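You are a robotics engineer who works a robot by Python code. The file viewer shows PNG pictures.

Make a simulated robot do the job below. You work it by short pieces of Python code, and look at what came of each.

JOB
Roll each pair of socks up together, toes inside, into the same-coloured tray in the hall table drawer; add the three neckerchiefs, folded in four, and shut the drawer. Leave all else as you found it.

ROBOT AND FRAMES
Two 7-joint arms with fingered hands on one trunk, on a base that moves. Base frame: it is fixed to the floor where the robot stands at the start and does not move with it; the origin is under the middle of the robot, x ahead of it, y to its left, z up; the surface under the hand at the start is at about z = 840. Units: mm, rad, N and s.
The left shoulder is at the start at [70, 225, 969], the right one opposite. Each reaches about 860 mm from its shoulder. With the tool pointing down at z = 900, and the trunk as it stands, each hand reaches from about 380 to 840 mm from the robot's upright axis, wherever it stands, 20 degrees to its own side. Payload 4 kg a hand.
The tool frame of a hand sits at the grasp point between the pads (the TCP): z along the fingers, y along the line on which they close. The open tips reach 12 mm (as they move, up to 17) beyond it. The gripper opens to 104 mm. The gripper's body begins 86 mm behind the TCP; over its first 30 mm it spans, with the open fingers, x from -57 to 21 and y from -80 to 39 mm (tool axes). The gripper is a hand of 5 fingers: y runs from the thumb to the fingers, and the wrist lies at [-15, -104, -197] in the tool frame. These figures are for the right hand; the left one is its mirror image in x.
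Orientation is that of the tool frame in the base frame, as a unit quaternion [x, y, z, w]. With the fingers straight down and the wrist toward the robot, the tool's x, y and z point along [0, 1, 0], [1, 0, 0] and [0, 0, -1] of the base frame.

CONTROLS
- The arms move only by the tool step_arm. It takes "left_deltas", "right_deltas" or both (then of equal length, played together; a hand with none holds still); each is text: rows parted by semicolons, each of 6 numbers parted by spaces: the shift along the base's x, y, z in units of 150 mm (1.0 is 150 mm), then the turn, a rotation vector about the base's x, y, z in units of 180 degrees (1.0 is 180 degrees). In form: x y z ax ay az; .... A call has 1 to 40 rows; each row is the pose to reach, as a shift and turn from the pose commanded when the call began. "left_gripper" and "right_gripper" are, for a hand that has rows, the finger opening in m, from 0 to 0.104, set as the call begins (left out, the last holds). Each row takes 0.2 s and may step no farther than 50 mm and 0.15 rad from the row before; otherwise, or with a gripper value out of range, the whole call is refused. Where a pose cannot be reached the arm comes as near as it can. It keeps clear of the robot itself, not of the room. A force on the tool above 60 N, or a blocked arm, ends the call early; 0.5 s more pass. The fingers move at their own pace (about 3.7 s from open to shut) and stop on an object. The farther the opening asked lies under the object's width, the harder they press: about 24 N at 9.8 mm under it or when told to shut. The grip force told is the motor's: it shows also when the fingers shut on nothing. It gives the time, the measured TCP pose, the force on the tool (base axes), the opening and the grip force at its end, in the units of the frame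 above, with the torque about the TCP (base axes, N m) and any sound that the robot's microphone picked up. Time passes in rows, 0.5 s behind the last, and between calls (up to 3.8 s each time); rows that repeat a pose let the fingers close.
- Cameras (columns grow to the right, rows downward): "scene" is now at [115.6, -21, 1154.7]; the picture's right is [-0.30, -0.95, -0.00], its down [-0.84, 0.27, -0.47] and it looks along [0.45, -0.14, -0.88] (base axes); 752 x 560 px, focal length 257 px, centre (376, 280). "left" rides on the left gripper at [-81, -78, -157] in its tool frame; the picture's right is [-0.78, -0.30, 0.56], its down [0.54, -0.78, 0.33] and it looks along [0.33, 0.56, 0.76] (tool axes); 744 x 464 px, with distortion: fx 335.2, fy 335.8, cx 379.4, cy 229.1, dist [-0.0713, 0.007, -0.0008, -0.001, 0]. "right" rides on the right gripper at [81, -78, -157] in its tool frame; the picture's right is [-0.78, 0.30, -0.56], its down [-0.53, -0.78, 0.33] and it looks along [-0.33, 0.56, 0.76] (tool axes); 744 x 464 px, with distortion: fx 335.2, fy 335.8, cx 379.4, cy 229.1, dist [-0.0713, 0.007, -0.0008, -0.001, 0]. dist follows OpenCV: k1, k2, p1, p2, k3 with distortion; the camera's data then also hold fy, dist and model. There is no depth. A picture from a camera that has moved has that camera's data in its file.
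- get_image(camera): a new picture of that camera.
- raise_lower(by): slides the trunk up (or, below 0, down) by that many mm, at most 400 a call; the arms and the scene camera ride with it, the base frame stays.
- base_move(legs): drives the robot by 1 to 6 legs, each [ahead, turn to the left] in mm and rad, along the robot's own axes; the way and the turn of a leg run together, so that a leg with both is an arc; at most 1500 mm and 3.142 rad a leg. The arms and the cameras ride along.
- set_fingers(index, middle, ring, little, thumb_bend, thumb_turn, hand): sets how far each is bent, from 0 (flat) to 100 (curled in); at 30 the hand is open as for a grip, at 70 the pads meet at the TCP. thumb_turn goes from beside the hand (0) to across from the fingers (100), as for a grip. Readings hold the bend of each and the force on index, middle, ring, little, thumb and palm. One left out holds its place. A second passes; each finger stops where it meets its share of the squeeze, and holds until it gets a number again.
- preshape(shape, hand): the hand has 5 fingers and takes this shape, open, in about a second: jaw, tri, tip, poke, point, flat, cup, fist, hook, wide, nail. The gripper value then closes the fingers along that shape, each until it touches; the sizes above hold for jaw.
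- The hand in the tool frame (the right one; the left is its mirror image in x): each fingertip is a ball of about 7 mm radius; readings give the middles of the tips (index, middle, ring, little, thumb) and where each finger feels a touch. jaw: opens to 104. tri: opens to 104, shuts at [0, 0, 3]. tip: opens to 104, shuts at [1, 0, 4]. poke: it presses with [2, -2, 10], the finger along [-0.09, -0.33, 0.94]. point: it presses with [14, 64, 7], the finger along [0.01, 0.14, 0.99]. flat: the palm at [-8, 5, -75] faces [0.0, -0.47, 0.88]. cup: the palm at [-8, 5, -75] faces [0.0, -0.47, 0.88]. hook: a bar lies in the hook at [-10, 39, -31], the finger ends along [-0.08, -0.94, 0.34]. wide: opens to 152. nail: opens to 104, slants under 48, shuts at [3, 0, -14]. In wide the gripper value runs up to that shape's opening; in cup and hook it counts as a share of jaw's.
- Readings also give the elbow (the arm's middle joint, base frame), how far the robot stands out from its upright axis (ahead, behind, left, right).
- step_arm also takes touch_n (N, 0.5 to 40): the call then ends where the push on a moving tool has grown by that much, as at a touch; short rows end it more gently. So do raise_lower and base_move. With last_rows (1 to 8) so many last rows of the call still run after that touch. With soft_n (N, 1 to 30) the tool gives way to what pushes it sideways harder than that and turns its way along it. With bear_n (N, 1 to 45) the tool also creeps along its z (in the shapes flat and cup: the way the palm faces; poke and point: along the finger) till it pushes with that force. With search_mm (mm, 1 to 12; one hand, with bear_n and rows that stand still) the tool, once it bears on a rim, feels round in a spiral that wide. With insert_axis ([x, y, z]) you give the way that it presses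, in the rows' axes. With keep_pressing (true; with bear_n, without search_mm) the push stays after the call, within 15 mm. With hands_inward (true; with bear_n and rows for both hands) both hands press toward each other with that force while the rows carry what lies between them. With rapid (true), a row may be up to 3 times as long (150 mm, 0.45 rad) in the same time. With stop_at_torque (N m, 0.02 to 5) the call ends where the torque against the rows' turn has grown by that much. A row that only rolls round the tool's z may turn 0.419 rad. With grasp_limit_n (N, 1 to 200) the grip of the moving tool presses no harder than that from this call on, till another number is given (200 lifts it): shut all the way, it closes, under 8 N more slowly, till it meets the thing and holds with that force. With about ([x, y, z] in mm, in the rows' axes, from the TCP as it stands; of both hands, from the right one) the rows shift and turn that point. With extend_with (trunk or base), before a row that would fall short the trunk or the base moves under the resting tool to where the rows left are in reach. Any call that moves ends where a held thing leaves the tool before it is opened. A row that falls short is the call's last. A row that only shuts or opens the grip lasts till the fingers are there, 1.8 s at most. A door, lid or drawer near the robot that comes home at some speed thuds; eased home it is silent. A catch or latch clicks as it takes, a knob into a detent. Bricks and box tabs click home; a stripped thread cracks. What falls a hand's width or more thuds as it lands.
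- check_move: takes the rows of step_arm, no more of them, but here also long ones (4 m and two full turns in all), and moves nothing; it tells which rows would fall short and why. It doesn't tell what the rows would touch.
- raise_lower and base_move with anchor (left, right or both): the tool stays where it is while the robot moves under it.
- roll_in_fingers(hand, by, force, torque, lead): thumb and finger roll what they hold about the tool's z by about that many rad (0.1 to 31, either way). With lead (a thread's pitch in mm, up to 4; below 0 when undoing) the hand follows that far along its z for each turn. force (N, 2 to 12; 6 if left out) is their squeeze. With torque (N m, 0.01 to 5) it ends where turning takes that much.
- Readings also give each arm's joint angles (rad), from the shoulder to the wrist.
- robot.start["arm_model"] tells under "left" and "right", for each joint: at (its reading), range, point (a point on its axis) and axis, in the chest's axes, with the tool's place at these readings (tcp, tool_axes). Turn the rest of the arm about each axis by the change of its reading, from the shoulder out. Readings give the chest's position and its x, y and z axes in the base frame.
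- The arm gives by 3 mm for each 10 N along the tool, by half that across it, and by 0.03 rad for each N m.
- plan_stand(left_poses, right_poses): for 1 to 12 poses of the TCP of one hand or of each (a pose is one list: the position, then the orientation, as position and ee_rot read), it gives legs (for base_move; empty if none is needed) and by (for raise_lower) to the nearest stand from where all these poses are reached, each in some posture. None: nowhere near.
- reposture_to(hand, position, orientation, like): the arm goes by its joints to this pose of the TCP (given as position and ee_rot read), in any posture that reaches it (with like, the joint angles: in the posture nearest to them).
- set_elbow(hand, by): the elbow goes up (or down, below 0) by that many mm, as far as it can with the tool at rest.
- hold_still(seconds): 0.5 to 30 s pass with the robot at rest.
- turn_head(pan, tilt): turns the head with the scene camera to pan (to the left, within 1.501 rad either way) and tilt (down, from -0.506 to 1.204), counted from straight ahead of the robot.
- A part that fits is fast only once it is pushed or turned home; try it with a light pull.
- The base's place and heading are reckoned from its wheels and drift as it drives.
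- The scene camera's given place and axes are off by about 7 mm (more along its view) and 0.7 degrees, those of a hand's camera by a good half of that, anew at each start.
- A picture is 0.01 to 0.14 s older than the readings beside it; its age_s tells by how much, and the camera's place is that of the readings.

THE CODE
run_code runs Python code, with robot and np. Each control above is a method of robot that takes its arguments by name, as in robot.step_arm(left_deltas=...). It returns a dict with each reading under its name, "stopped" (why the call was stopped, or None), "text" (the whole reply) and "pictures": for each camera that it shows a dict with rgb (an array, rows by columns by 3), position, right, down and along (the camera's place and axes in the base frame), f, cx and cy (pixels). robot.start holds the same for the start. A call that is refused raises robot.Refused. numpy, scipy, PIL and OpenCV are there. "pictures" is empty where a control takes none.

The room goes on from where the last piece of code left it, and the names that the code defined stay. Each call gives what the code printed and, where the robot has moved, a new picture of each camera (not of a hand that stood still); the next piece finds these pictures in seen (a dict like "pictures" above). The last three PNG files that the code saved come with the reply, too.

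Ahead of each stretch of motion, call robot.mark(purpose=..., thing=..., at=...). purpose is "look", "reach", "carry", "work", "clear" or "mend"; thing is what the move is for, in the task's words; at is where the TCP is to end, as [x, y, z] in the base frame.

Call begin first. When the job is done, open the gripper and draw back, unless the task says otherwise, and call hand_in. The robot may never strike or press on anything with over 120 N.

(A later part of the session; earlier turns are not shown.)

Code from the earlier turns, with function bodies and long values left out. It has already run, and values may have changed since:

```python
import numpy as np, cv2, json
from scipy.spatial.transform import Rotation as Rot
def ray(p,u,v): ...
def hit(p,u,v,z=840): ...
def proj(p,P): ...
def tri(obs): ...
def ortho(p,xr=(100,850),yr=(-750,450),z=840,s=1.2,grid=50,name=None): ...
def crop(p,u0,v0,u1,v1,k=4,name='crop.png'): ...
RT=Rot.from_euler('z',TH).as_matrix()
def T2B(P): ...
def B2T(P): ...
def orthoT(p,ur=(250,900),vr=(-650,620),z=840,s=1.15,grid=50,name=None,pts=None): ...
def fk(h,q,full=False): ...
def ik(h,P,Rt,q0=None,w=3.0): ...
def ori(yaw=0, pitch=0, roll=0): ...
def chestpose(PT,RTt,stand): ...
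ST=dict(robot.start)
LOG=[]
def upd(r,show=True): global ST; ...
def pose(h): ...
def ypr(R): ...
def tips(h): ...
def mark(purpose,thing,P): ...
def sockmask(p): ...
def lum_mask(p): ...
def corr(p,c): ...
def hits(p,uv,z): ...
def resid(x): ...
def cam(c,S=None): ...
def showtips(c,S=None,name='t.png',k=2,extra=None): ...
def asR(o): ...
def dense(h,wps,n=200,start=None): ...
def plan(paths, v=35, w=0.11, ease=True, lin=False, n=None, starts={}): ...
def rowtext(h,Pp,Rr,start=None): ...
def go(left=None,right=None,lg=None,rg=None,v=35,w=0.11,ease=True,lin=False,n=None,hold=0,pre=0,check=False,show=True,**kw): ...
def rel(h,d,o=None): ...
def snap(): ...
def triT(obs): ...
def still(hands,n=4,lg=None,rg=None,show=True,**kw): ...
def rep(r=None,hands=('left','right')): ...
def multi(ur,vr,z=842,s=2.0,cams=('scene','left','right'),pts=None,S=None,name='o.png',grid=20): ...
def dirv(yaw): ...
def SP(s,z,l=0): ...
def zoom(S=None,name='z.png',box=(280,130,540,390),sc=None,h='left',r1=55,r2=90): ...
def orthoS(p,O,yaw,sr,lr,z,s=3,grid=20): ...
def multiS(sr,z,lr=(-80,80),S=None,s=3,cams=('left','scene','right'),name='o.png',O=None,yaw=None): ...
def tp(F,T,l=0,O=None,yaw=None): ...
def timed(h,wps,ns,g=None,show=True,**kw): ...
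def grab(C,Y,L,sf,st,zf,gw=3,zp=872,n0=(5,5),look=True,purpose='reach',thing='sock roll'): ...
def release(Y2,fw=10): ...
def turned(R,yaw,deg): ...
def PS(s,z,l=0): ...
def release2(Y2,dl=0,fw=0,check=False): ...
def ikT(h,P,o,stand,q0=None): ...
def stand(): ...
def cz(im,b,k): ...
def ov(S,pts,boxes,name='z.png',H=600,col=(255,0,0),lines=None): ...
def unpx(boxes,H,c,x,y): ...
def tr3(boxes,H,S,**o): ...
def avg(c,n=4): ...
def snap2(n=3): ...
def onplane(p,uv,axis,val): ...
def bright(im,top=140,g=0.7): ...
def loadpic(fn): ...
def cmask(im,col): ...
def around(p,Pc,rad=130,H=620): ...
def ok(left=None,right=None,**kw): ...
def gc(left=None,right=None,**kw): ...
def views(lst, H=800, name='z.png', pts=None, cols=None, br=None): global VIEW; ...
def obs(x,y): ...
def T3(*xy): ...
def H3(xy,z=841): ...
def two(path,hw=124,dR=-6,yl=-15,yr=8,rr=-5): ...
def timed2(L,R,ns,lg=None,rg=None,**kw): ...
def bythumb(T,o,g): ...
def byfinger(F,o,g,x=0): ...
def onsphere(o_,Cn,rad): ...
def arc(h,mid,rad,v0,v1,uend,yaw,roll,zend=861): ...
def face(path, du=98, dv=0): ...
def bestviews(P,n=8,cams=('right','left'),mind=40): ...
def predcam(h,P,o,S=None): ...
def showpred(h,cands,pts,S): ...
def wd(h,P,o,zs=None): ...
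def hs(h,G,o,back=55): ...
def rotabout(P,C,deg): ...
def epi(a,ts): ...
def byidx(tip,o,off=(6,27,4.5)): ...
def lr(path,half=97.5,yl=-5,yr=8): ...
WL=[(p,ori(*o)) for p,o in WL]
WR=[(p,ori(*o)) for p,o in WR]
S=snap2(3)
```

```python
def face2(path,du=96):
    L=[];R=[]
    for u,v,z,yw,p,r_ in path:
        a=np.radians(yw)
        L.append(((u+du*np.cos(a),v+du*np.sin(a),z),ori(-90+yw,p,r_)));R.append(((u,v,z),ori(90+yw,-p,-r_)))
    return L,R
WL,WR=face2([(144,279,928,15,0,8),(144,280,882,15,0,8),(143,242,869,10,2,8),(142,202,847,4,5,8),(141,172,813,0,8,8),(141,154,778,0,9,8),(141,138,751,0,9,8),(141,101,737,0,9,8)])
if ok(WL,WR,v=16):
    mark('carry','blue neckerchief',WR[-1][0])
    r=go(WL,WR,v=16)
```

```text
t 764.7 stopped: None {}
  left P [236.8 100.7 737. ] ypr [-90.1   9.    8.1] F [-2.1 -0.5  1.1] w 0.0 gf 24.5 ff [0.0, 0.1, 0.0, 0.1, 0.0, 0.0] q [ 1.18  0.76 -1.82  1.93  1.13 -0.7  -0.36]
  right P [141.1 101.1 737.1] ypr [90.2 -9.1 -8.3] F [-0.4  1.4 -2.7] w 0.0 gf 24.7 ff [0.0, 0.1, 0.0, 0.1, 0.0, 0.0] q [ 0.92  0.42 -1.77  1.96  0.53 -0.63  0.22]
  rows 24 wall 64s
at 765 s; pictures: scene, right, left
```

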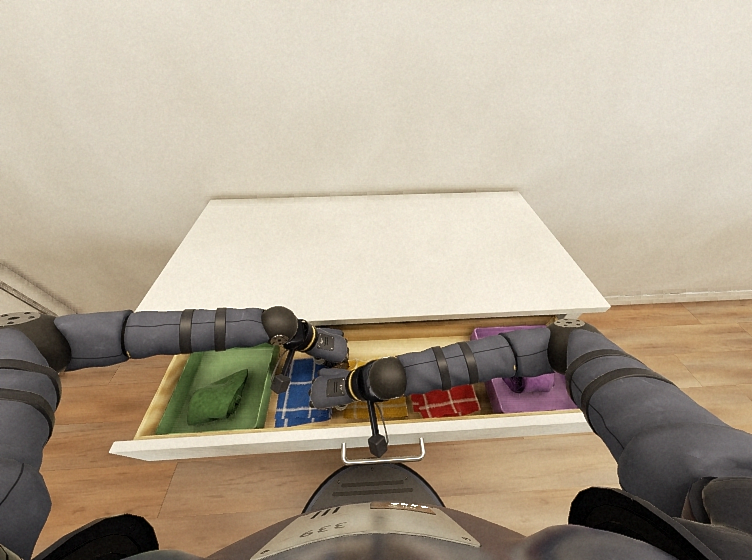

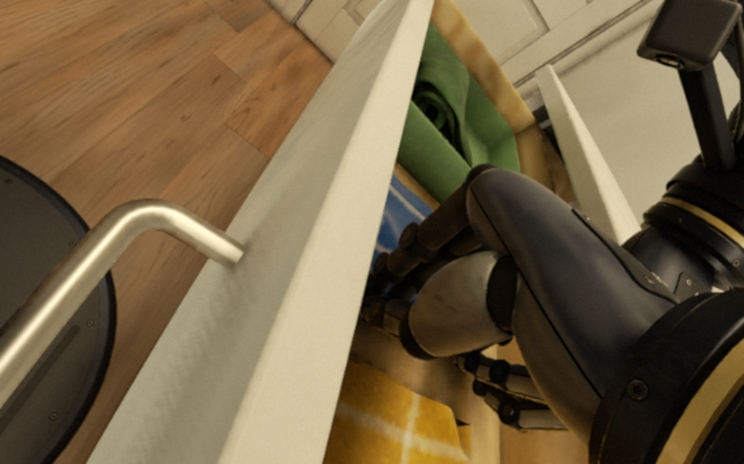

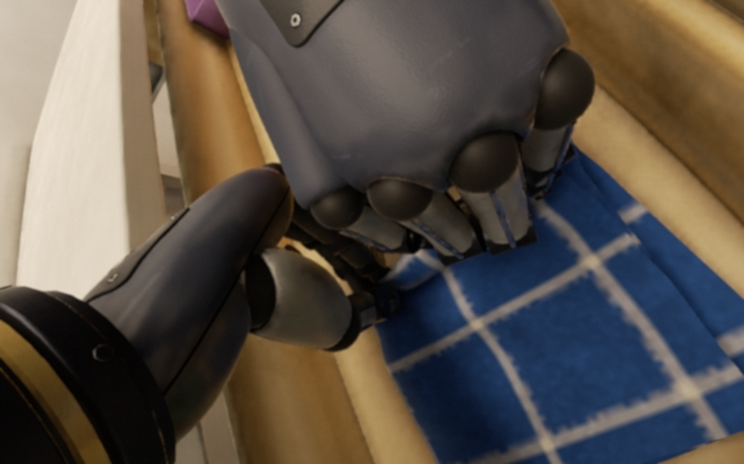

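```python
S=snap2(3)
multi((70,320),(20,300),z=718,s=2.3,S=S)
```

```text
at 765 s; pictures: o.png
```

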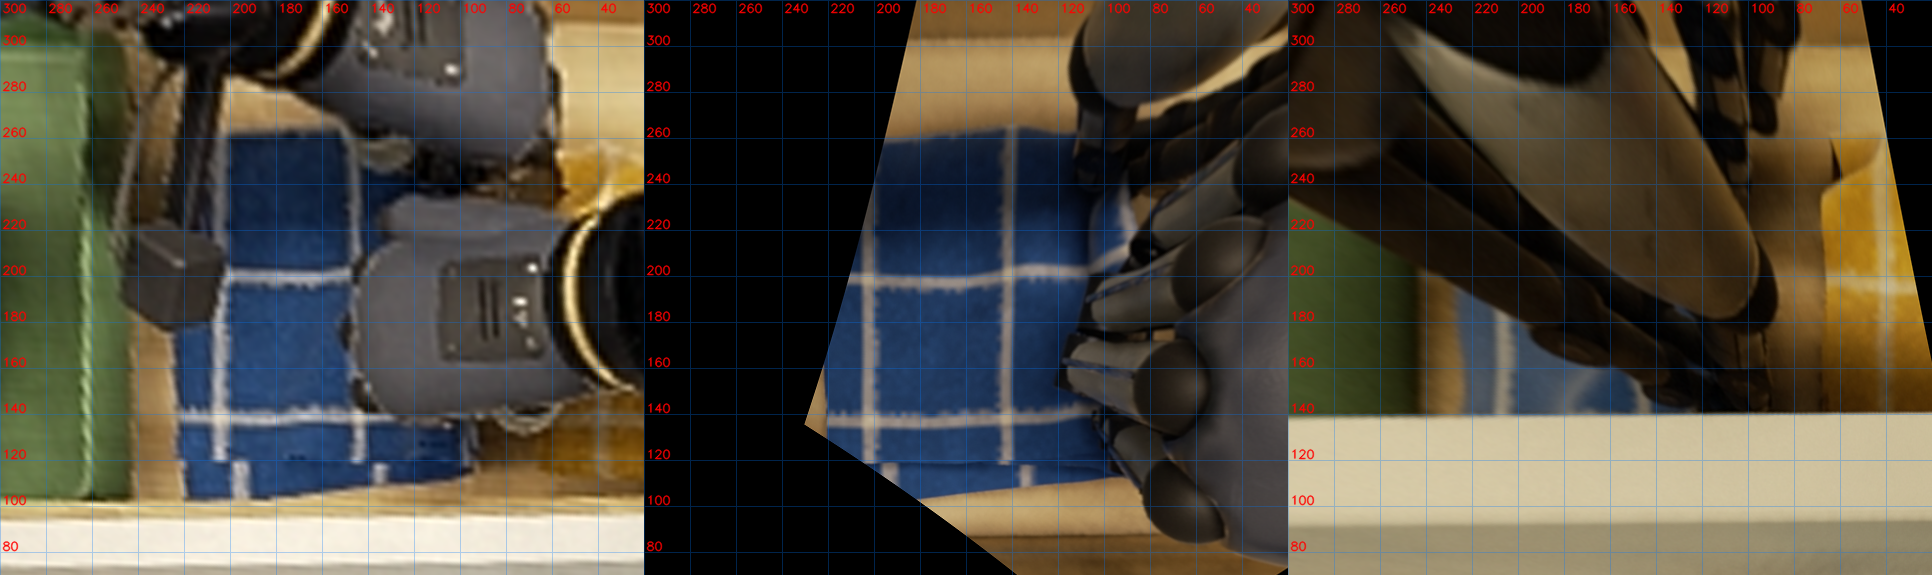

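```python
WL,WR=face2([(141,101,736.5,0,9,8),(141,94,748,0,9,8),(141,89,775,0,8,8),(146,95,850,0,4,6)])
WL.append(((255,150,950),ori(-75,0,2)));WR.append(((160,30,950),ori(75,0,-2)))
mark('clear','blue neckerchief',WR[-1][0])
r=timed2(WL,WR,[4,2,2,3,4],lg=28,rg=28)
```

```text
t 768.3 stopped: None {}
  left P [255.3 150.6 950. ] ypr [-75.    0.1   1.9] F [-0.6  0.8  0.2] w 28.5 gf 0.1 ff [0.0, 0.1, 0.0, 0.0, 0.0, 0.1] q [ 1.49  1.09 -1.55  2.15  1.67 -0.92 -0.32]
  right P [159.7  29.6 950.1] ypr [74.7 -0.1 -1.7] F [-2.9  1.1 -3.4] w 28.9 gf 0.1 ff [0.1, 0.1, 0.0, 0.0, 0.0, 0.0] q [ 1.4   0.56 -1.48  2.35  1.13 -1.11  0.52]
  wall 14s
at 768 s; pictures: scene, right, left
```

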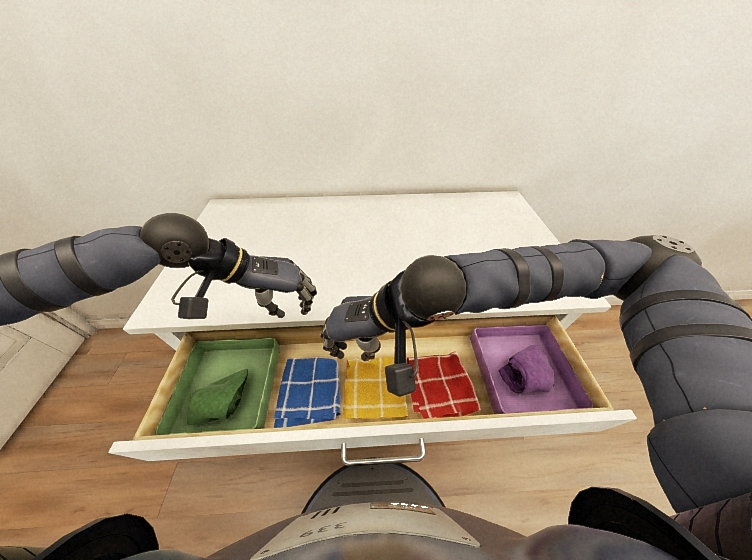

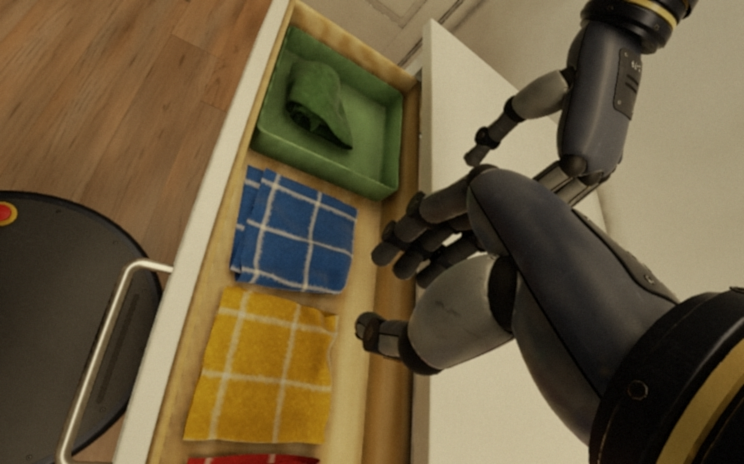

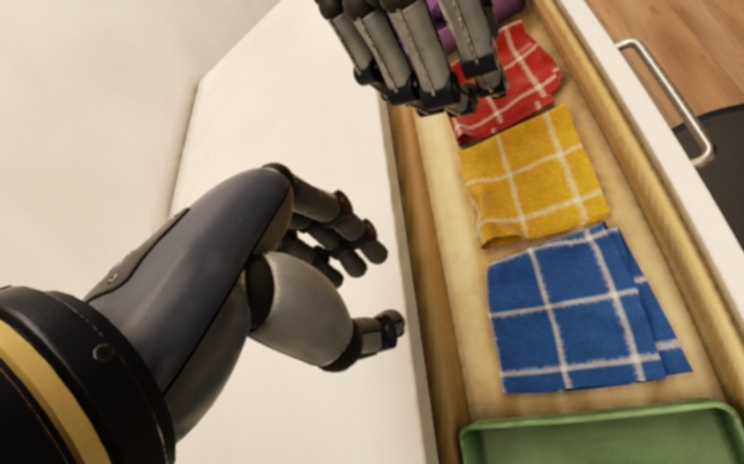

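```python
S=snap2(3)
multi((70,320),(20,300),z=718,s=2.3,S=S)
```

```text
at 768 s; pictures: o.png
```

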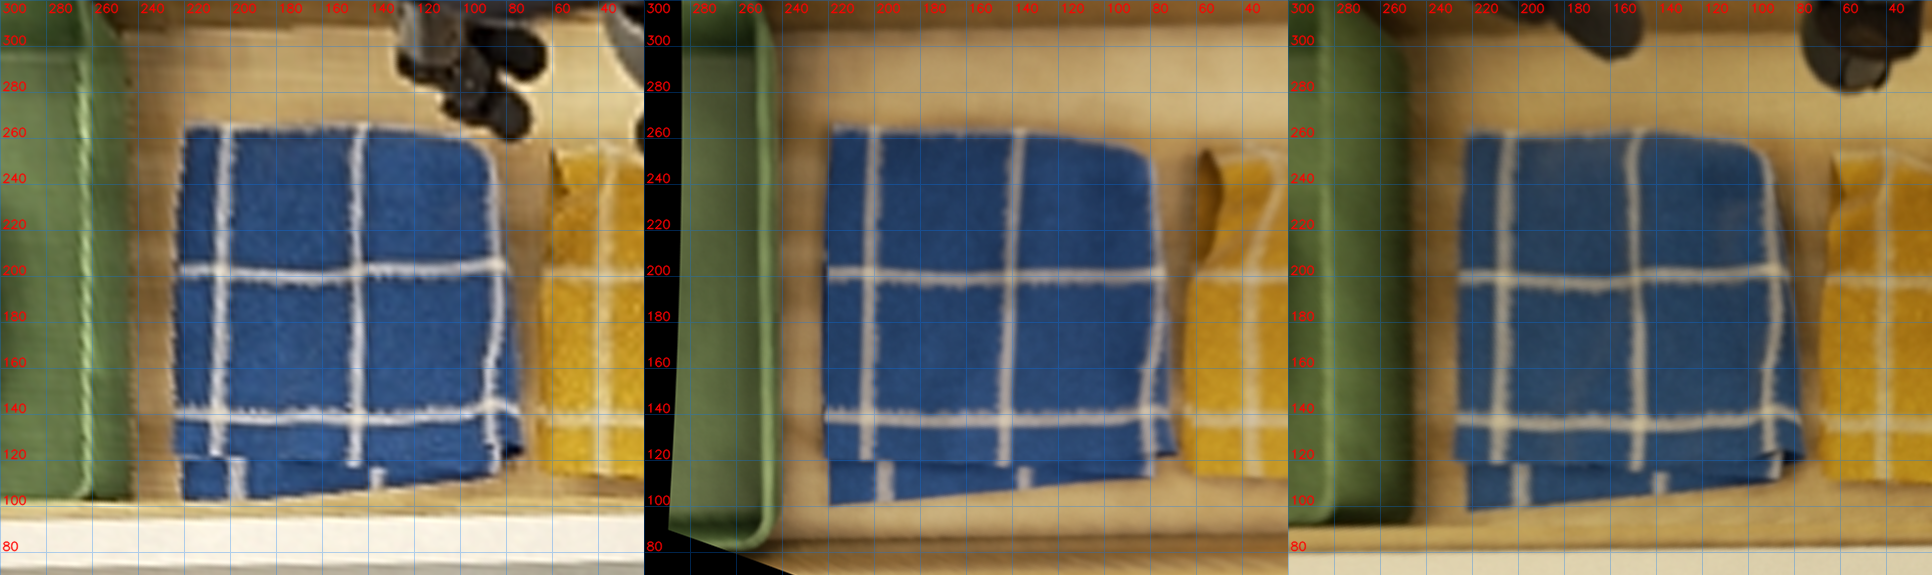

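```python
views([(S['scene'],(180,350,740),110),(S['right'],(180,350,740),110),(S['scene'],(190,-385,740),110)],H=650,br=215)
def P7(P,o):
    return list(T2B(np.array(P,float)))+list(Rot.from_matrix(RT@ori(*o)).as_quat())
r=robot.plan_stand(right_poses=[P7((-10,-28,775),(0,-68,0)),P7((35,-28,755),(0,-68,0)),P7((290,-28,755),(0,-68,0))])
print(r['text'])
print(stand())
print([ (k,v) for k,v in ST.items() if 'out' in k or 'ahead' in k or 'extent' in k])
```

```text
legs: [[0.0, -1.571], [-75.0, 0.0], [0.0, 1.571]]
by: 0.0
(np.float64(-173.1550722410991), np.float64(5.196244526555604), np.float64(-0.09285055174858128), np.float64(1167.2))
[('stands out', [490.0, 270.0, 580.0, 450.0]), ("left joints allow a turn about the tool's z of", [3.142, -2.618]), ("right joints allow a turn about the tool's z of", [2.094, -3.665]), ('left hand out of reach, approached as far as the arm can', 'row 2 (row 2: joint 4 at its end (1 is at the shoulder); short by 11.0 mm and 0.0 rad)')]
at 768 s; pictures: scene, z.png
```

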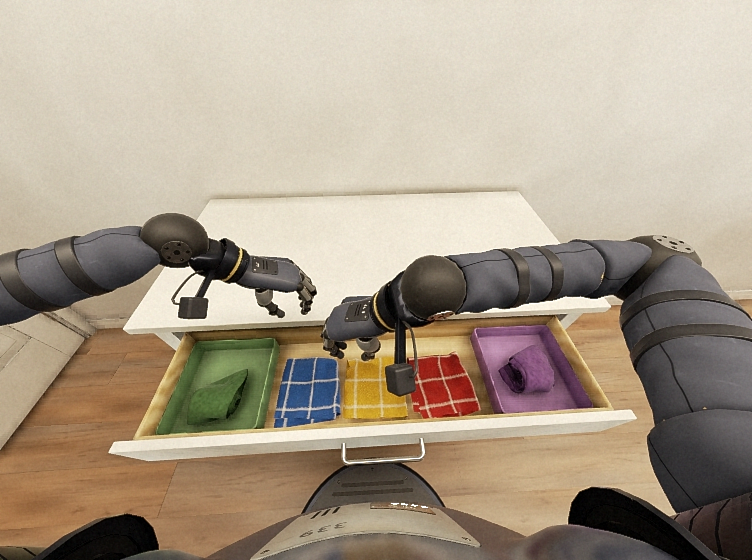

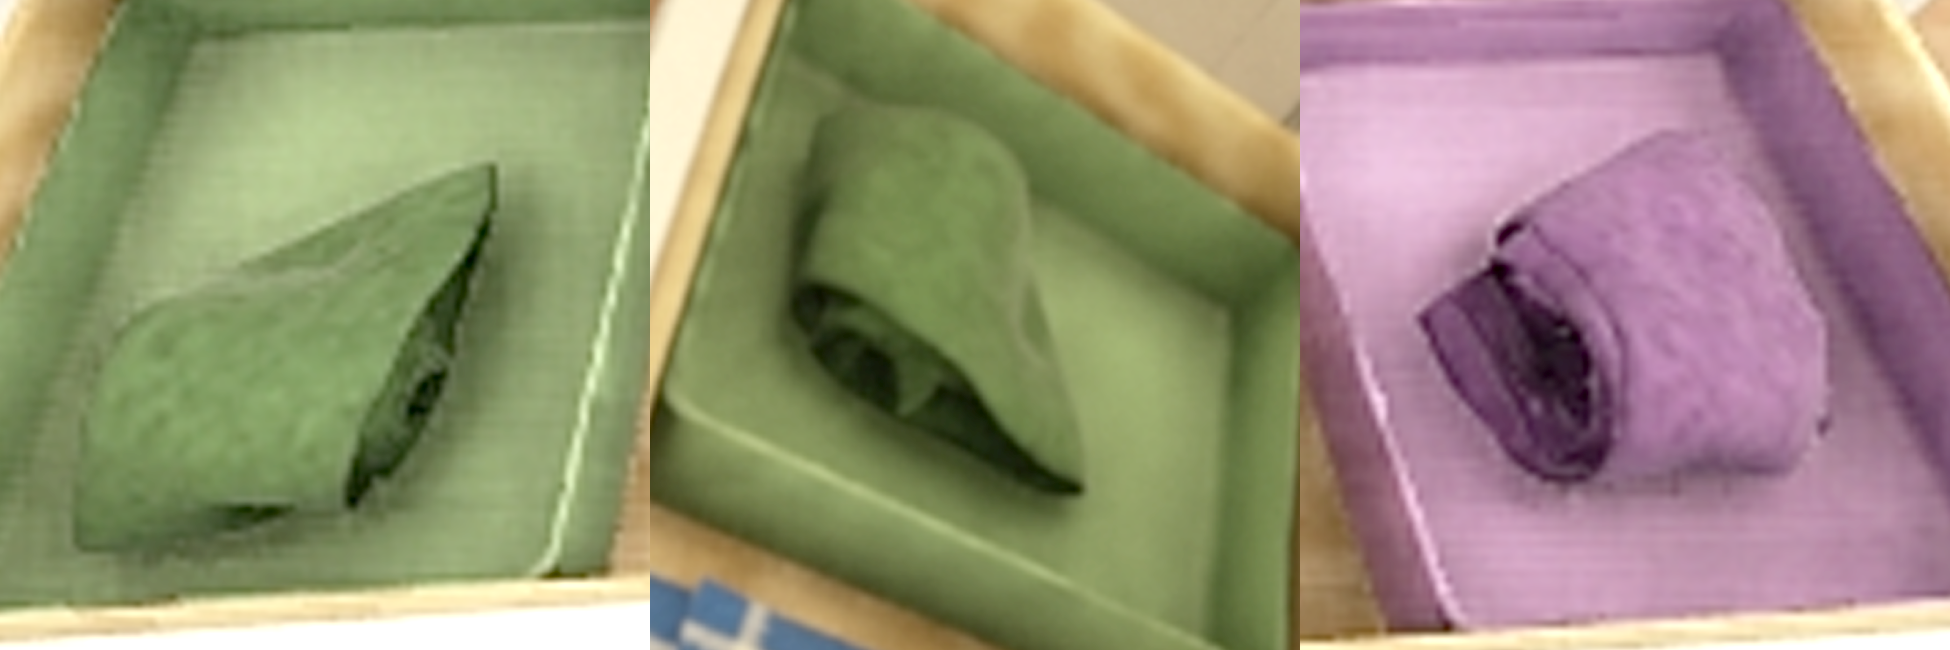

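```python
keep=dict(ST)
last=None
for i,e in enumerate(LOG[:14]):
    tmp=dict(keep);tmp.update(e);ST=tmp
    try:
        print(i,e.get('time'),np.round(stand(),1),np.round(pose('right')[0]),np.round(ypr(pose('right')[1])),e.get('right_opening'),np.round(e.get('right_joints',[0]),2))
    except Exception as ex: print(i,ex)
ST=keep
print(list(ST.keys()))
```

```text
0 3.0 [ 7.0000e-01 -2.0000e-01  1.5100e+01  1.1701e+03] [ 512. -236. 1160.] [15.  0.  0.] None [0]
1 6.4 [2.0000e-01 1.0000e-01 1.5100e+01 1.1683e+03] [682. -55. 885.] [-0.  0. -0.] None [0]
2 7.3 [ 0.0000e+00 -1.0000e-01  1.5100e+01  1.1697e+03] [681. -55. 862.] [-0. -0. -0.] None [0]
3 9.1 [-3.0000e-01 -1.0000e-01  1.5100e+01  1.1695e+03] [680. -54. 854.] [-0.  0. -0.] None [0]
4 10.6 [-9.0000e-01  1.0000e-01  1.5100e+01  1.1696e+03] [680. -55. 853.] [-0.  0. -0.] None [0]
5 13.6 [  -1.3   -0.    15.1 1169.7] [680. -55. 853.] [-0. -0. -0.] None [0]
6 16.8 [1.000e-01 4.000e-01 1.510e+01 1.169e+03] [599. 179. 993.] [ 10. -10.  -0.] None [0]
7 18.7 [1.0000e-01 2.0000e-01 1.5100e+01 1.1698e+03] [630. 241. 907.] [ 10. -20.   0.] None [0]
8 20.9 [3.0000e-01 2.0000e-01 1.5100e+01 1.1694e+03] [654. 291. 867.] [  6. -22.  -0.] None [0]
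9 22.1 [0.0000e+00 3.0000e-01 1.5100e+01 1.1694e+03] [659. 291. 865.] [  6. -22.  -0.] None [0]
10 23.6 [1.0000e-01 1.0000e-01 1.5100e+01 1.1691e+03] [650. 269. 915.] [  5. -15.   0.] None [0]
11 26.5 [3.0000e-01 1.0000e-01 1.5100e+01 1.1704e+03] [545.  90. 935.] [ 65. -28.   0.] None [0]
12 27.8 [2.0000e-01 1.0000e-01 1.5100e+01 1.1704e+03] [545.  91. 935.] [ 65. -28.   0.] None [0]
13 29.7 [-1.0000e-01 -4.0000e-01  1.5100e+01  1.1704e+03] [545.  90. 935.] [ 65. -28.   0.] None [0]
['stopped', 'text', 'time', 'left_position', 'left_ee_rot', 'left_wrist_force', 'left_moment', 'left_width', 'left_grip_force', 'left_shape', 'left_bend', 'left_finger forces', 'left_fingertips', 'left_joint angles', 'left_elbow', 'right_position', 'right_ee_rot', 'right_wrist_force', 'right_moment', 'right_width', 'right_grip_force', 'right_shape', 'right_bend', 'right_finger forces', 'right_fingertips', 'right_joint angles', 'right_elbow', 'trunk travel left (down, up)', 'robot x, y, heading', 'stands out', 'chest position', 'chest axes', 'head pan, tilt', 'pictures', 'arm_model', "left joints allow a turn about the tool's z of", "right joints allow a turn about the tool's z of", 'stopped in row 6 (left hand)', 'left_mean force', 'right_mean force', 'left_touch', 'stopped in row 10 (left hand)', 'left hand out of reach, approached as far as the arm can', 'right_touch']
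at 768 s; pictures: none, as the robot has not moved
```

```python
keep=dict(ST)
for i,e in enumerate(LOG):
    tmp=dict(keep);tmp.update(e);ST=tmp
    if 'right_position' not in e: continue
    y=ypr(pose('right')[1]);P=pose('right')[0]
    if P[2]<830 and y[1]<-55:
        print(i,e.get('time'),[round(float(x)) for x in stand()],np.round(P),np.round(y),e.get('right_width'),e.get('right_grip_force'),e.get('right_wrist_force'),np.round(e.get('right_joint angles',[0]),2))
ST=keep
print(ST['trunk travel left (down, up)'],ST['stands out'])
```

```text
116 293.2 [-329, 5, 0, 1168] [263. -28. 766.] [  1. -68.  -0.] 31.2 0.0 [-4.5, 0.4, 0.4] [ 0.38  0.22 -1.16  1.22 -1.62 -1.11  2.13]
117 294.4 [-329, 5, 0, 1168] [289. -28. 756.] [  1. -68.  -1.] 31.2 0.0 [-4.9, -1.0, -0.4] [ 0.44  0.16 -1.16  1.07 -1.63 -1.1   2.21]
118 297.6 [-328, 5, 0, 1168] [292. -29. 753.] [  2. -68.  -2.] 0.0 23.9 [0.9, -2.1, -0.4] [ 0.44  0.16 -1.16  1.06 -1.64 -1.1   2.21]
119 301.6 [-328, 5, 0, 1168] [ 71. -30. 753.] [  2. -68.  -2.] 0.0 24.5 [1.5, -2.9, 0.1] [ 0.03  0.35 -1.28  1.56 -1.8  -1.36  1.98]
120 303.8 [-328, 4, 0, 1168] [ 36. -30. 753.] [  2. -68.  -2.] 0.0 23.5 [-0.5, -5.3, -0.6] [-0.03  0.37 -1.31  1.59 -1.84 -1.4   1.96]
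121 307.7 [-329, 5, 0, 1168] [  5. -29. 767.] [  2. -68.   1.] 37.1 0.1 [-1.8, -1.2, 0.0] [-0.07  0.42 -1.34  1.68 -1.89 -1.42  1.96]
[-662.0, 278.0] [490.0, 270.0, 580.0, 450.0]
at 768 s; pictures: none, as the robot has not moved
```

```python
mark('reach','drawer',(4,30,950))
r=upd(robot.base_move(legs=[[-156,0]]),False)
print(r['stopped'],stand(),pose('left')[0].round(),pose('right')[0].round())
S=snap2(3)
multi((-20,120),(-150,110),z=758,s=3.0,S=S)
```

```text
None (np.float64(-328.82384359511786), np.float64(5.4854246265427085), np.float64(0.02674368797941572), np.float64(1167.2)) [100. 152. 950.] [  4.  31. 950.]
at 770 s; pictures: scene, right, left
```

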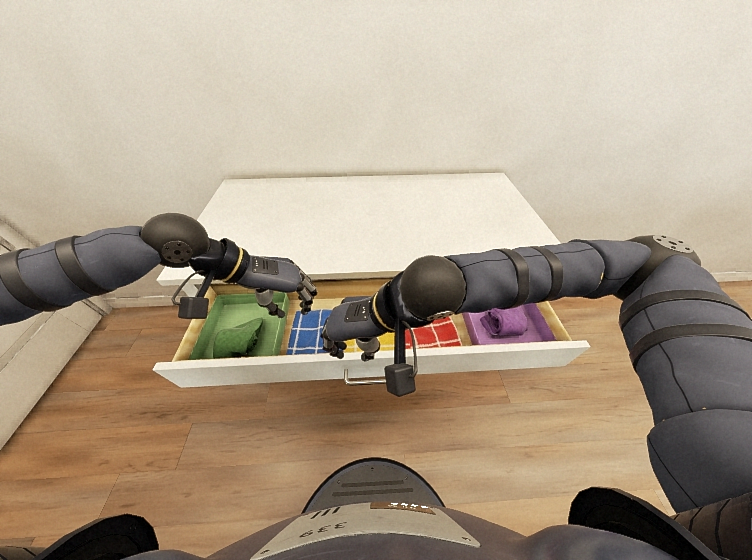

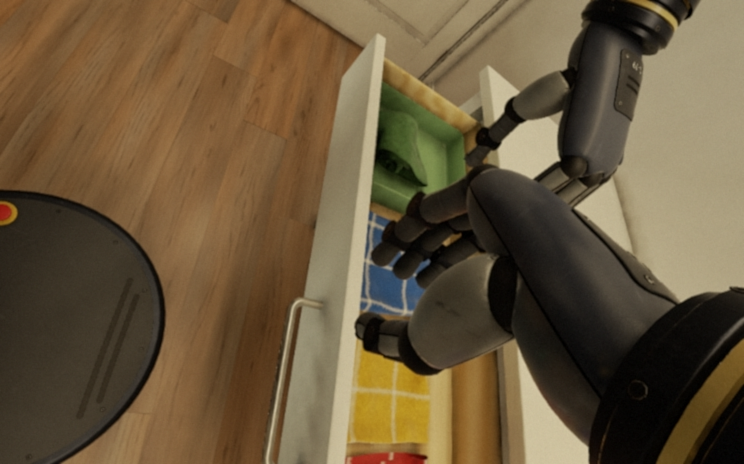

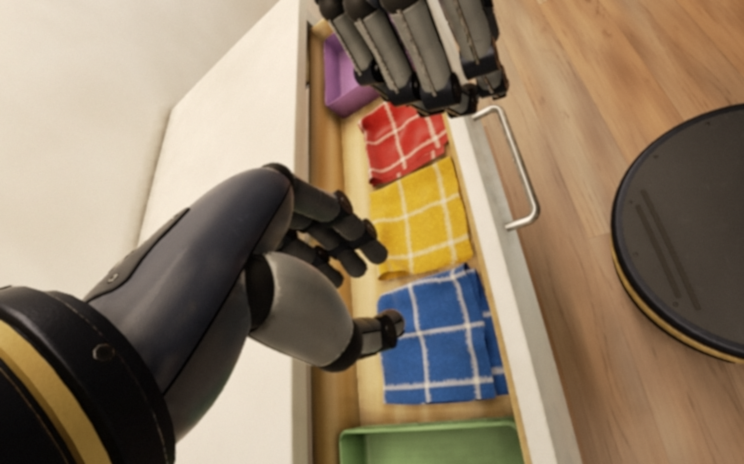

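```python
multi((-20,120),(-150,110),z=758,s=2.5,S=S)
L=[((90,210,975),ori(-50,-8,0)),((70,290,1000),ori(-20,-15,0)),((60,310,1000),ori(-10,-20,0)),((60,310,1000),ori(-10,-20,0))]
R=[((-8,-20,905),ori(45,-22,0)),((-18,-35,840),ori(18,-46,0)),((-16,-30,785),ori(2,-65,0)),((2,-28,768),ori(0,-68,0))]
print(ok(L,R))
```

```text
CHECK: left hand would fall short: row 13, 14, 15, 16, 17, 18 (row 13: joint 4 at its end (1 is at the shoulder); short by 8.0 mm and 0.07 rad; the last pose is in reach with the trunk moved by -150.0 mm; with extend_with the robot looks for a place from which the rows are in reach)
right hand would fall short: row 4, 5, 6, 7, 8, 9, 10, 11, 12, 13, 14, 15, 16, 17, 18 (row 4: joint 4 at its end (1 is at the shoulder); short by 12.0 mm and 0.105 rad; another posture of the arm reaches the last pose; with extend_with the robot looks for a place from which the rows are in reach)
False
at 770 s; pictures: scene, o.png
```

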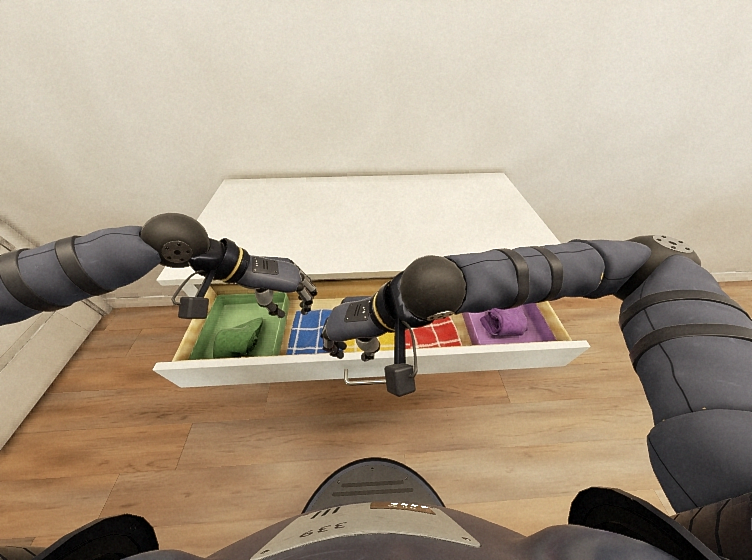

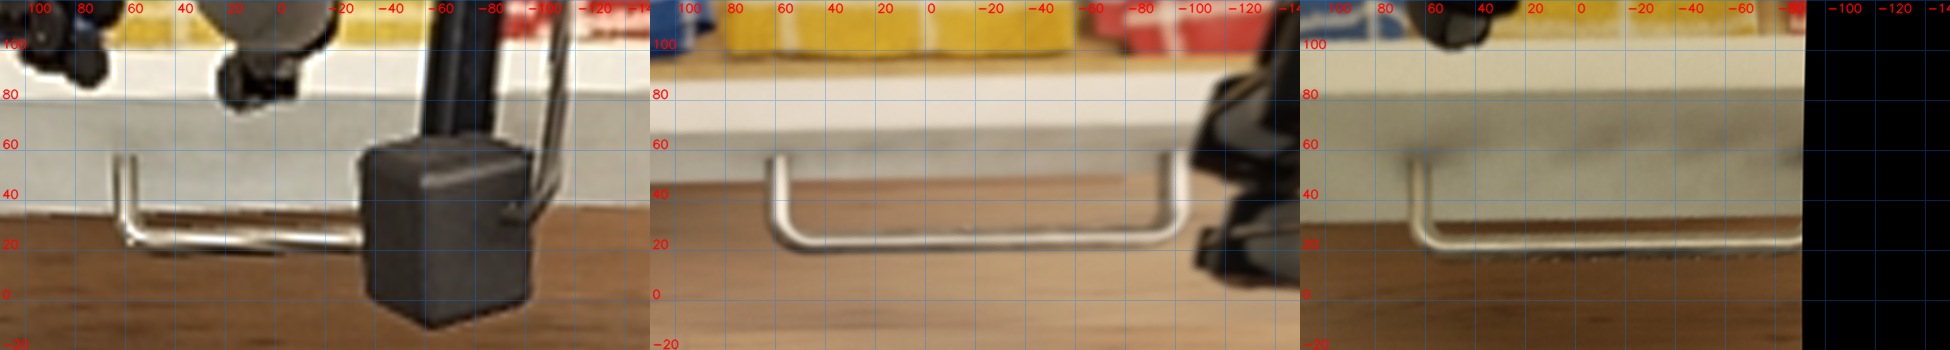

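```python
cands=[
 [((15,35,890),(64,-22,0)),((6,25,830),(45,-46,0)),((-6,0,790),(18,-63,0)),((0,-20,768),(0,-68,0))],
 [((15,45,880),(70,-15,0)),((2,35,820),(52,-40,0)),((-8,10,788),(22,-62,0)),((0,-20,768),(0,-68,0))],
 [((25,60,890),(55,-22,0)),((10,50,830),(30,-48,0)),((-4,15,790),(10,-64,0)),((0,-20,768),(0,-68,0))]]
for c in cands:
    print([wd('right',p,o) for p,o in c])
    print(ok(None,[(p,ori(*o)) for p,o in c],v=30))
```

```text
[268, 313, 407, 462]
True
[291, 312, 404, 462]
True
[273, 332, 427, 462]
True
at 770 s; pictures: scene
```

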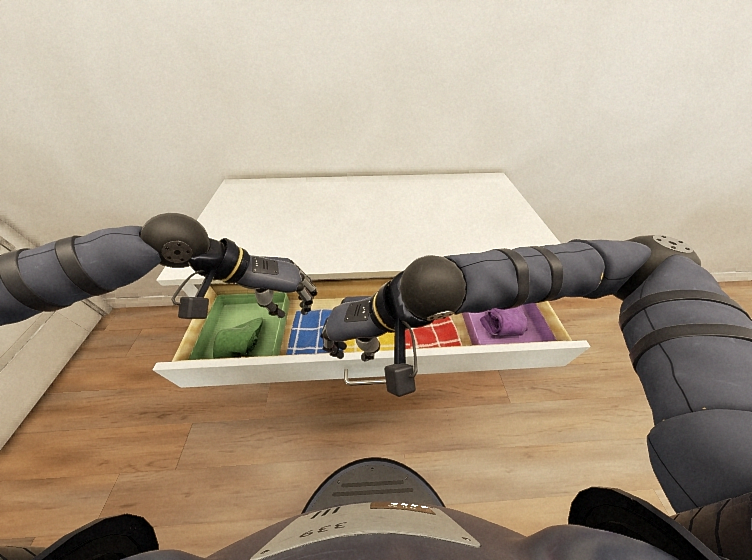

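```python
c=[(p,ori(*o)) for p,o in cands[0]]
full=c+[((30,-20,755.5),ori(0,-68,0)),((288,-20,755.5),ori(0,-68,0))]
if ok(None,full,v=35):
    mark('reach','drawer handle',(0,-20,768))
    r=go(None,c,rg=34,v=30)
    S=snap2(3)
    multi((-20,120),(-150,110),z=758,s=2.5,S=S)
    print(tips('right').round())
```

```text
t 774.6 stopped: None {}
  right P [ -1.4 -19.6 769. ] ypr [  0.1 -68.3  -0.1] F [-4.3  0.6 -1.2] w 33.9 gf 0.0 ff [0.0, 0.0, 0.0, 0.0, 0.0, 0.0] q [-0.38  0.24 -0.96  1.66 -2.21 -1.17  2.06]
  rows 19 wall 5s
[[ 11. -14. 790.]
 [ 11. -31. 790.]
 [  8. -47. 792.]
 [ -3. -61. 798.]
 [ -8. -20. 745.]]
at 775 s; pictures: scene, right, o.png
```

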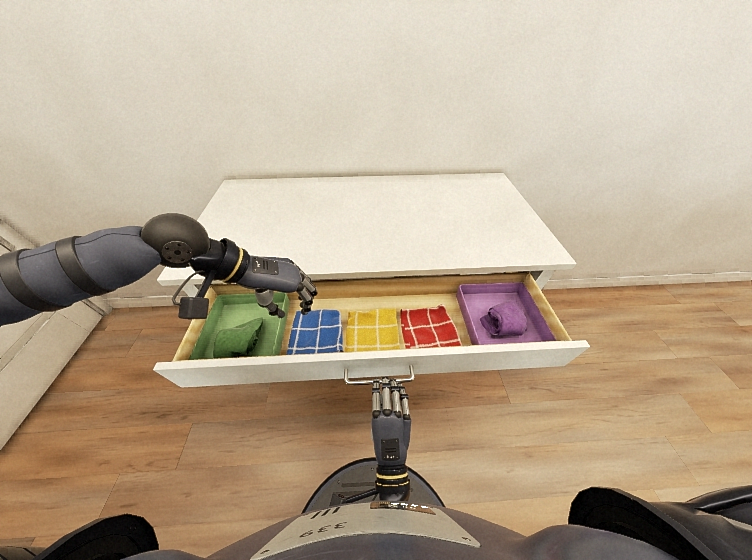

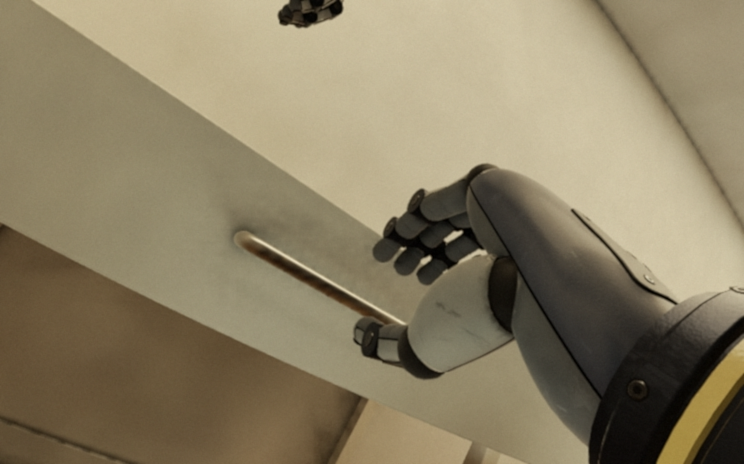

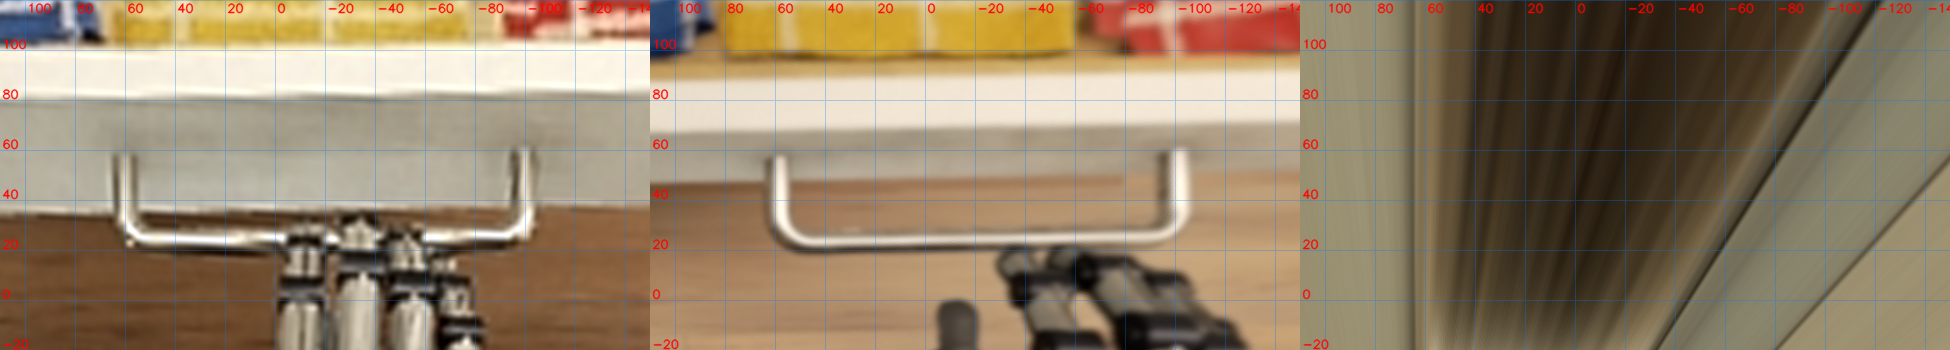

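```python
o=ori(0,-68,0)
mark('reach','drawer handle',(29,-20,756))
r=go(None,[((29,-20,756),o)],v=12)
r=still(['right'],n=6,rg=0)
P0,R0=pose('right')
if ST['right_grip_force']>15:
    mark('work','drawer',(P0[0]+238,-20,756))
    r=go(None,[((P0[0]+238,P0[1],P0[2]),R0)],v=16,soft_n=6)
```

```text
t 776.1 stopped: None {}
  right P [ 29.5 -20.4 755.5] ypr [  0.  -67.8   0.2] F [-4.2 -0.2  0.4] w 33.9 gf 0.0 ff [0.0, 0.0, 0.1, 0.0, 0.0, 0.0] q [-0.31  0.22 -0.94  1.59 -2.17 -1.14  2.09]
  rows 5 wall 2s
t 778.8 stopped: None {'left_mean force': [-1.46, 0.72, 1.03], 'right_mean force': [-3.03, 0.48, 0.36], 'right_touch': [[7.6, 1.9, -4.7], [-11.6, 1.3, -2.4], [-27.8, 1.5, -2.3], [-43.2, 1.7, -10.1], [1.4, -7.0, -4.9]]}
  right P [ 31.5 -21.  753.2] ypr [  1.5 -67.6  -1.5] F [-1.6 -0.5  0.3] w 1.6 gf 24.8 ff [8.6, 2.8, 3.5, 6.1, 20.5, 0.0] q [-0.3   0.22 -0.93  1.59 -2.17 -1.14  2.08]
  wall 5s
t 782.6 stopped: None {'right_touch': [None, None, None, [-43.9, 0.1, -19.9], [0.5, -7.9, -21.5]]}
  right P [266.2 -19.3 749.7] ypr [-0.  -1.5  0.1] F [-9.   0.2 -2.4] w 0.8 gf 23.9 ff [0.0, 0.0, 0.0, 1.1, 6.8, 0.0] q [ 0.24  0.05 -0.84  1.08 -2.01 -0.96  2.26]
  rows 17 wall 77s
at 783 s; pictures: scene, right
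```

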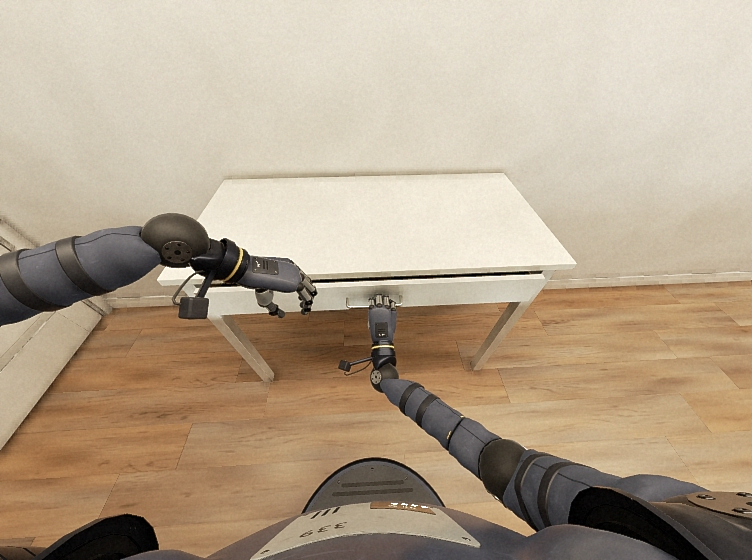

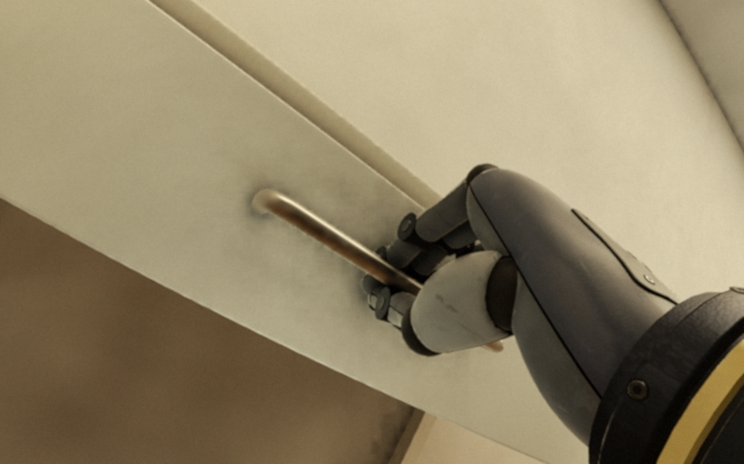

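```python
P0,R0=pose('right');print(P0,ypr(R0),R0.round(3),ST['right_ee_rot'])
print(r['text'][:1500])
S=snap2(3)
multi((200,360),(-150,110),z=758,s=2.5,cams=('scene','left'),S=S)
print(tips('right').round())
```

```text
[266.1618247  -19.31587612 749.7       ] [0. 0. 0.] [[-0.     0.358  0.934]
 [ 1.     0.008 -0.003]
 [-0.008  0.934 -0.358]] [0.653, 0.503, 0.342, 0.452]
time: 782.6
left_position: [135.3, 120.8, 950.1]
left_ee_rot: [1.0, 0.0, 0.017, -0.001]
left_wrist_force: [-2.1, 0.5, 1.3]
left_moment: [-0.03, -0.33, 0.24]
left_width: 28.5
left_grip_force: 0.1
left_shape: jaw
left_bend: [59.0, 59.0, 59.0, 59.0, 59.0, 100.0]
left_finger forces: [0.0, 0.0, 0.0, 0.0, 0.1, 0.0]
left_fingertips: [[-6.2, 20.8, 4.2], [10.7, 22.7, 4.6], [28.3, 20.3, 0.2], [43.3, 24.0, -11.1], [0.1, -21.8, 3.6]]
left_joint angles: [1.494, 1.091, -1.548, 2.147, 1.67, -0.923, -0.316]
left_elbow: [47.0, 520.0, 1155.0]
right_position: [251.9, -88.1, 749.7]
right_ee_rot: [0.653, 0.503, 0.342, 0.452]
right_wrist_force: [-8.6, 2.5, -2.4]
right_moment: [-0.05, -0.41, 0.4]
right_width: 0.8
right_grip_force: 23.9
right_shape: jaw
right_bend: [72.0, 72.0, 72.0, 72.0, 68.0, 100.0]
right_finger forces: [0.0, 0.0, 0.0, 1.1, 6.8, 0.0]
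right_fingertips: [[6.4, 1.3, 2.3], [-11.5, -0.4, 1.8], [-27.2, 1.4, -2.3], [-42.8, 2.7, -12.6], [-1.1, -5.4, 0.8]]
right_touch: [-, -, -, [-43.9, 0.1, -19.9], [0.5, -7.9, -21.5]]
right_joint angles: [0.241, 0.054, -0.841, 1.082, -2.007, -0.965, 2.26]
right_elbow: [-220.0, -171.0, 850.0]
right joints allow a turn about the tool's z of: [0.524, -5.411]
trunk travel left (down, up): [-662.0, 278.0]
robot x, y, heading: [-315.7, 93.3, -0.263]
stands out: [610.0, 270.0, 580.0, 310.0]
chest position: [-316.4, 91.5, 1167.6]
chest axes: [[0.9655, -0.2604, -0.0005], [0.2604, 0.9655, -0.0003], [0.0006, 0.0001, 1.0]]
head pan, tilt: [-0.052, 0.852]
[[269. -13. 750.]
 [268. -31. 749.]
 [265. -46. 752.]
 [255. -62. 757.]
 [265. -20. 744.]]
at 783 s; pictures: o.png
```

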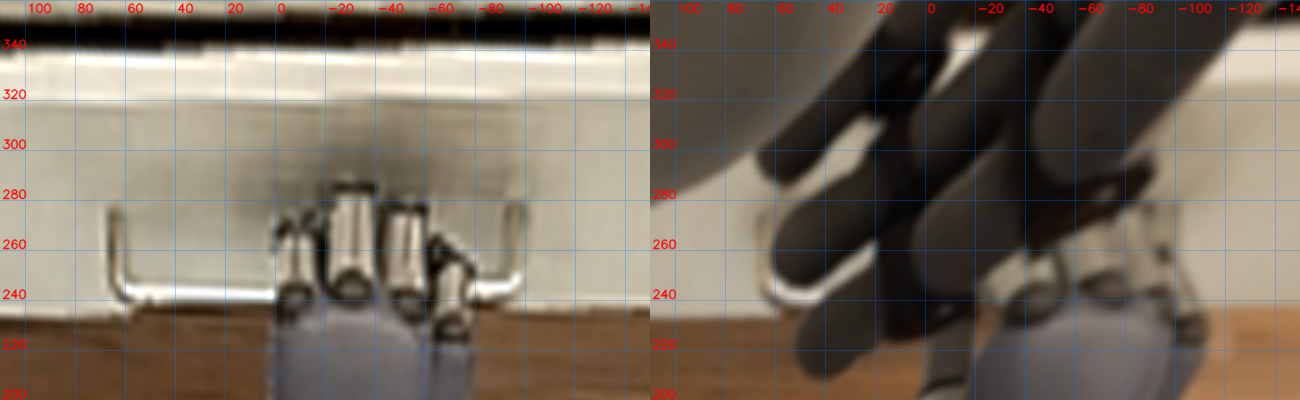

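```python
R0=np.array([[0,1,0],[1,0,0],[0,0,-1.]])   # restore the helper's reference axes that I had overwritten
Pn,Rn=pose('right');print(ypr(Rn), np.abs(ori(*ypr(Rn))-Rn).max())
mark('work','drawer',(Pn[0]+38,Pn[1],Pn[2]))
r=timed('right',[(Pn+np.array([28,0,0]),Rn),(Pn+np.array([46,0,0]),Rn)],[6,8],None,touch_n=10)
print(r['text'][:200]); print([ (k,v) for k,v in r.items() if 'sound' in k.lower() or 'hear' in k.lower()])
```

```text
[  1.22599645 -69.02288098  -1.28919739] 2.7755575615628914e-16
t 786.4 stopped: stopped in row 13 (right hand): the force on the tool changed by as much as was asked; the commanded pose now lies on the row's line, as far along as the tool got {'right_touch': [None, None, None, [-43.4, 0.3, -20.1], [-0.7, -7.8, -21.1]], 'heard': 'click'}
  right P [304.4 -18.9 749.1] ypr [  1.  -69.3  -1.3] F [-8.1 -1.7 -0.3] w 0.8 gf 24.3 ff [0.0, 0.0, 0.0, 1.3, 5.9, 0.1] q [ 0.36  0.01 -0.85  0.91 -2.   -0.98  2.34]
  rows 14 wall 48s
time: 786.4
left_position: [134.8, 120.8, 950.4]
left_ee_rot: [1.0, 0.0, 0.017, -0.001]
left_wrist_force: [-1.6, 0.9, 1.3]
left_moment: [-0.07, -0.24, 0.21]
left_width: 28.5
left_grip_force: 0.1
left_
[('heard', 'click')]
at 786 s; pictures: scene, right
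```

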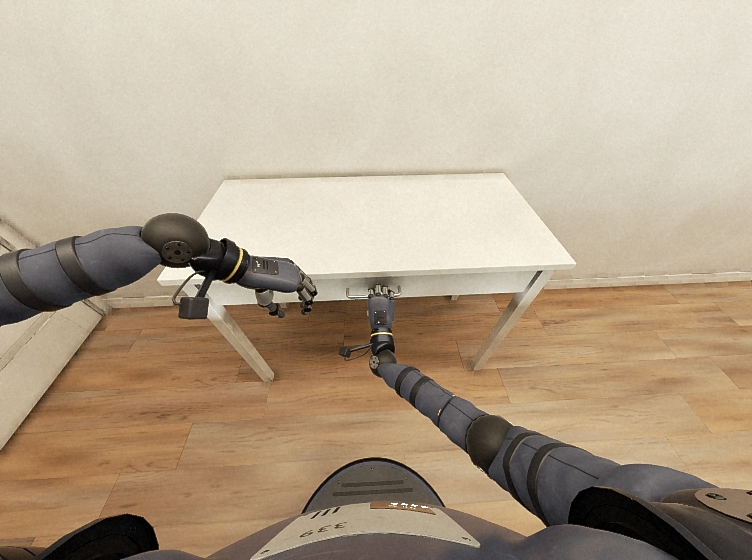

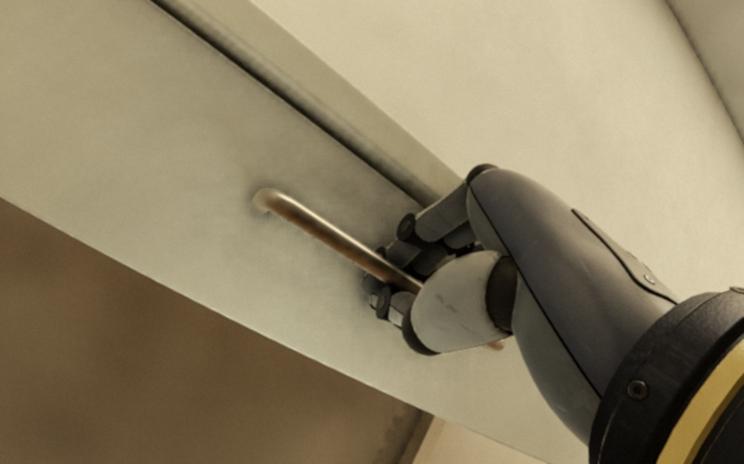

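```python
Pn,Rn=pose('right');zt=Rn[:,2]
W=[(Pn-zt*1,Rn),(Pn-zt*7,Rn),(Pn-zt*45,Rn),(Pn-zt*130+np.array([0,-25,10]),Rn),(Pn-zt*190+np.array([0,-70,25]),ori(4,-62,0))]
if ok(None,W):
    mark('clear','drawer handle',W[-1][0])
    r=timed('right',W,[3,3,3,3,3],48)
    print(r.get('heard'))
```

```text
t 791.6 stopped: None {}
  right P [127.5 -87.9 842.2] ypr [  3.5 -62.    0.7] F [-2.8 -0.8 -2.7] w 48.4 gf 0.1 ff [0.0, 0.0, 0.0, 0.0, 0.1, 0.1] q [-0.24  0.39 -0.69  2.01 -1.68 -0.71  1.76]
  rows 15 wall 8s
None
at 792 s; pictures: scene, right
```

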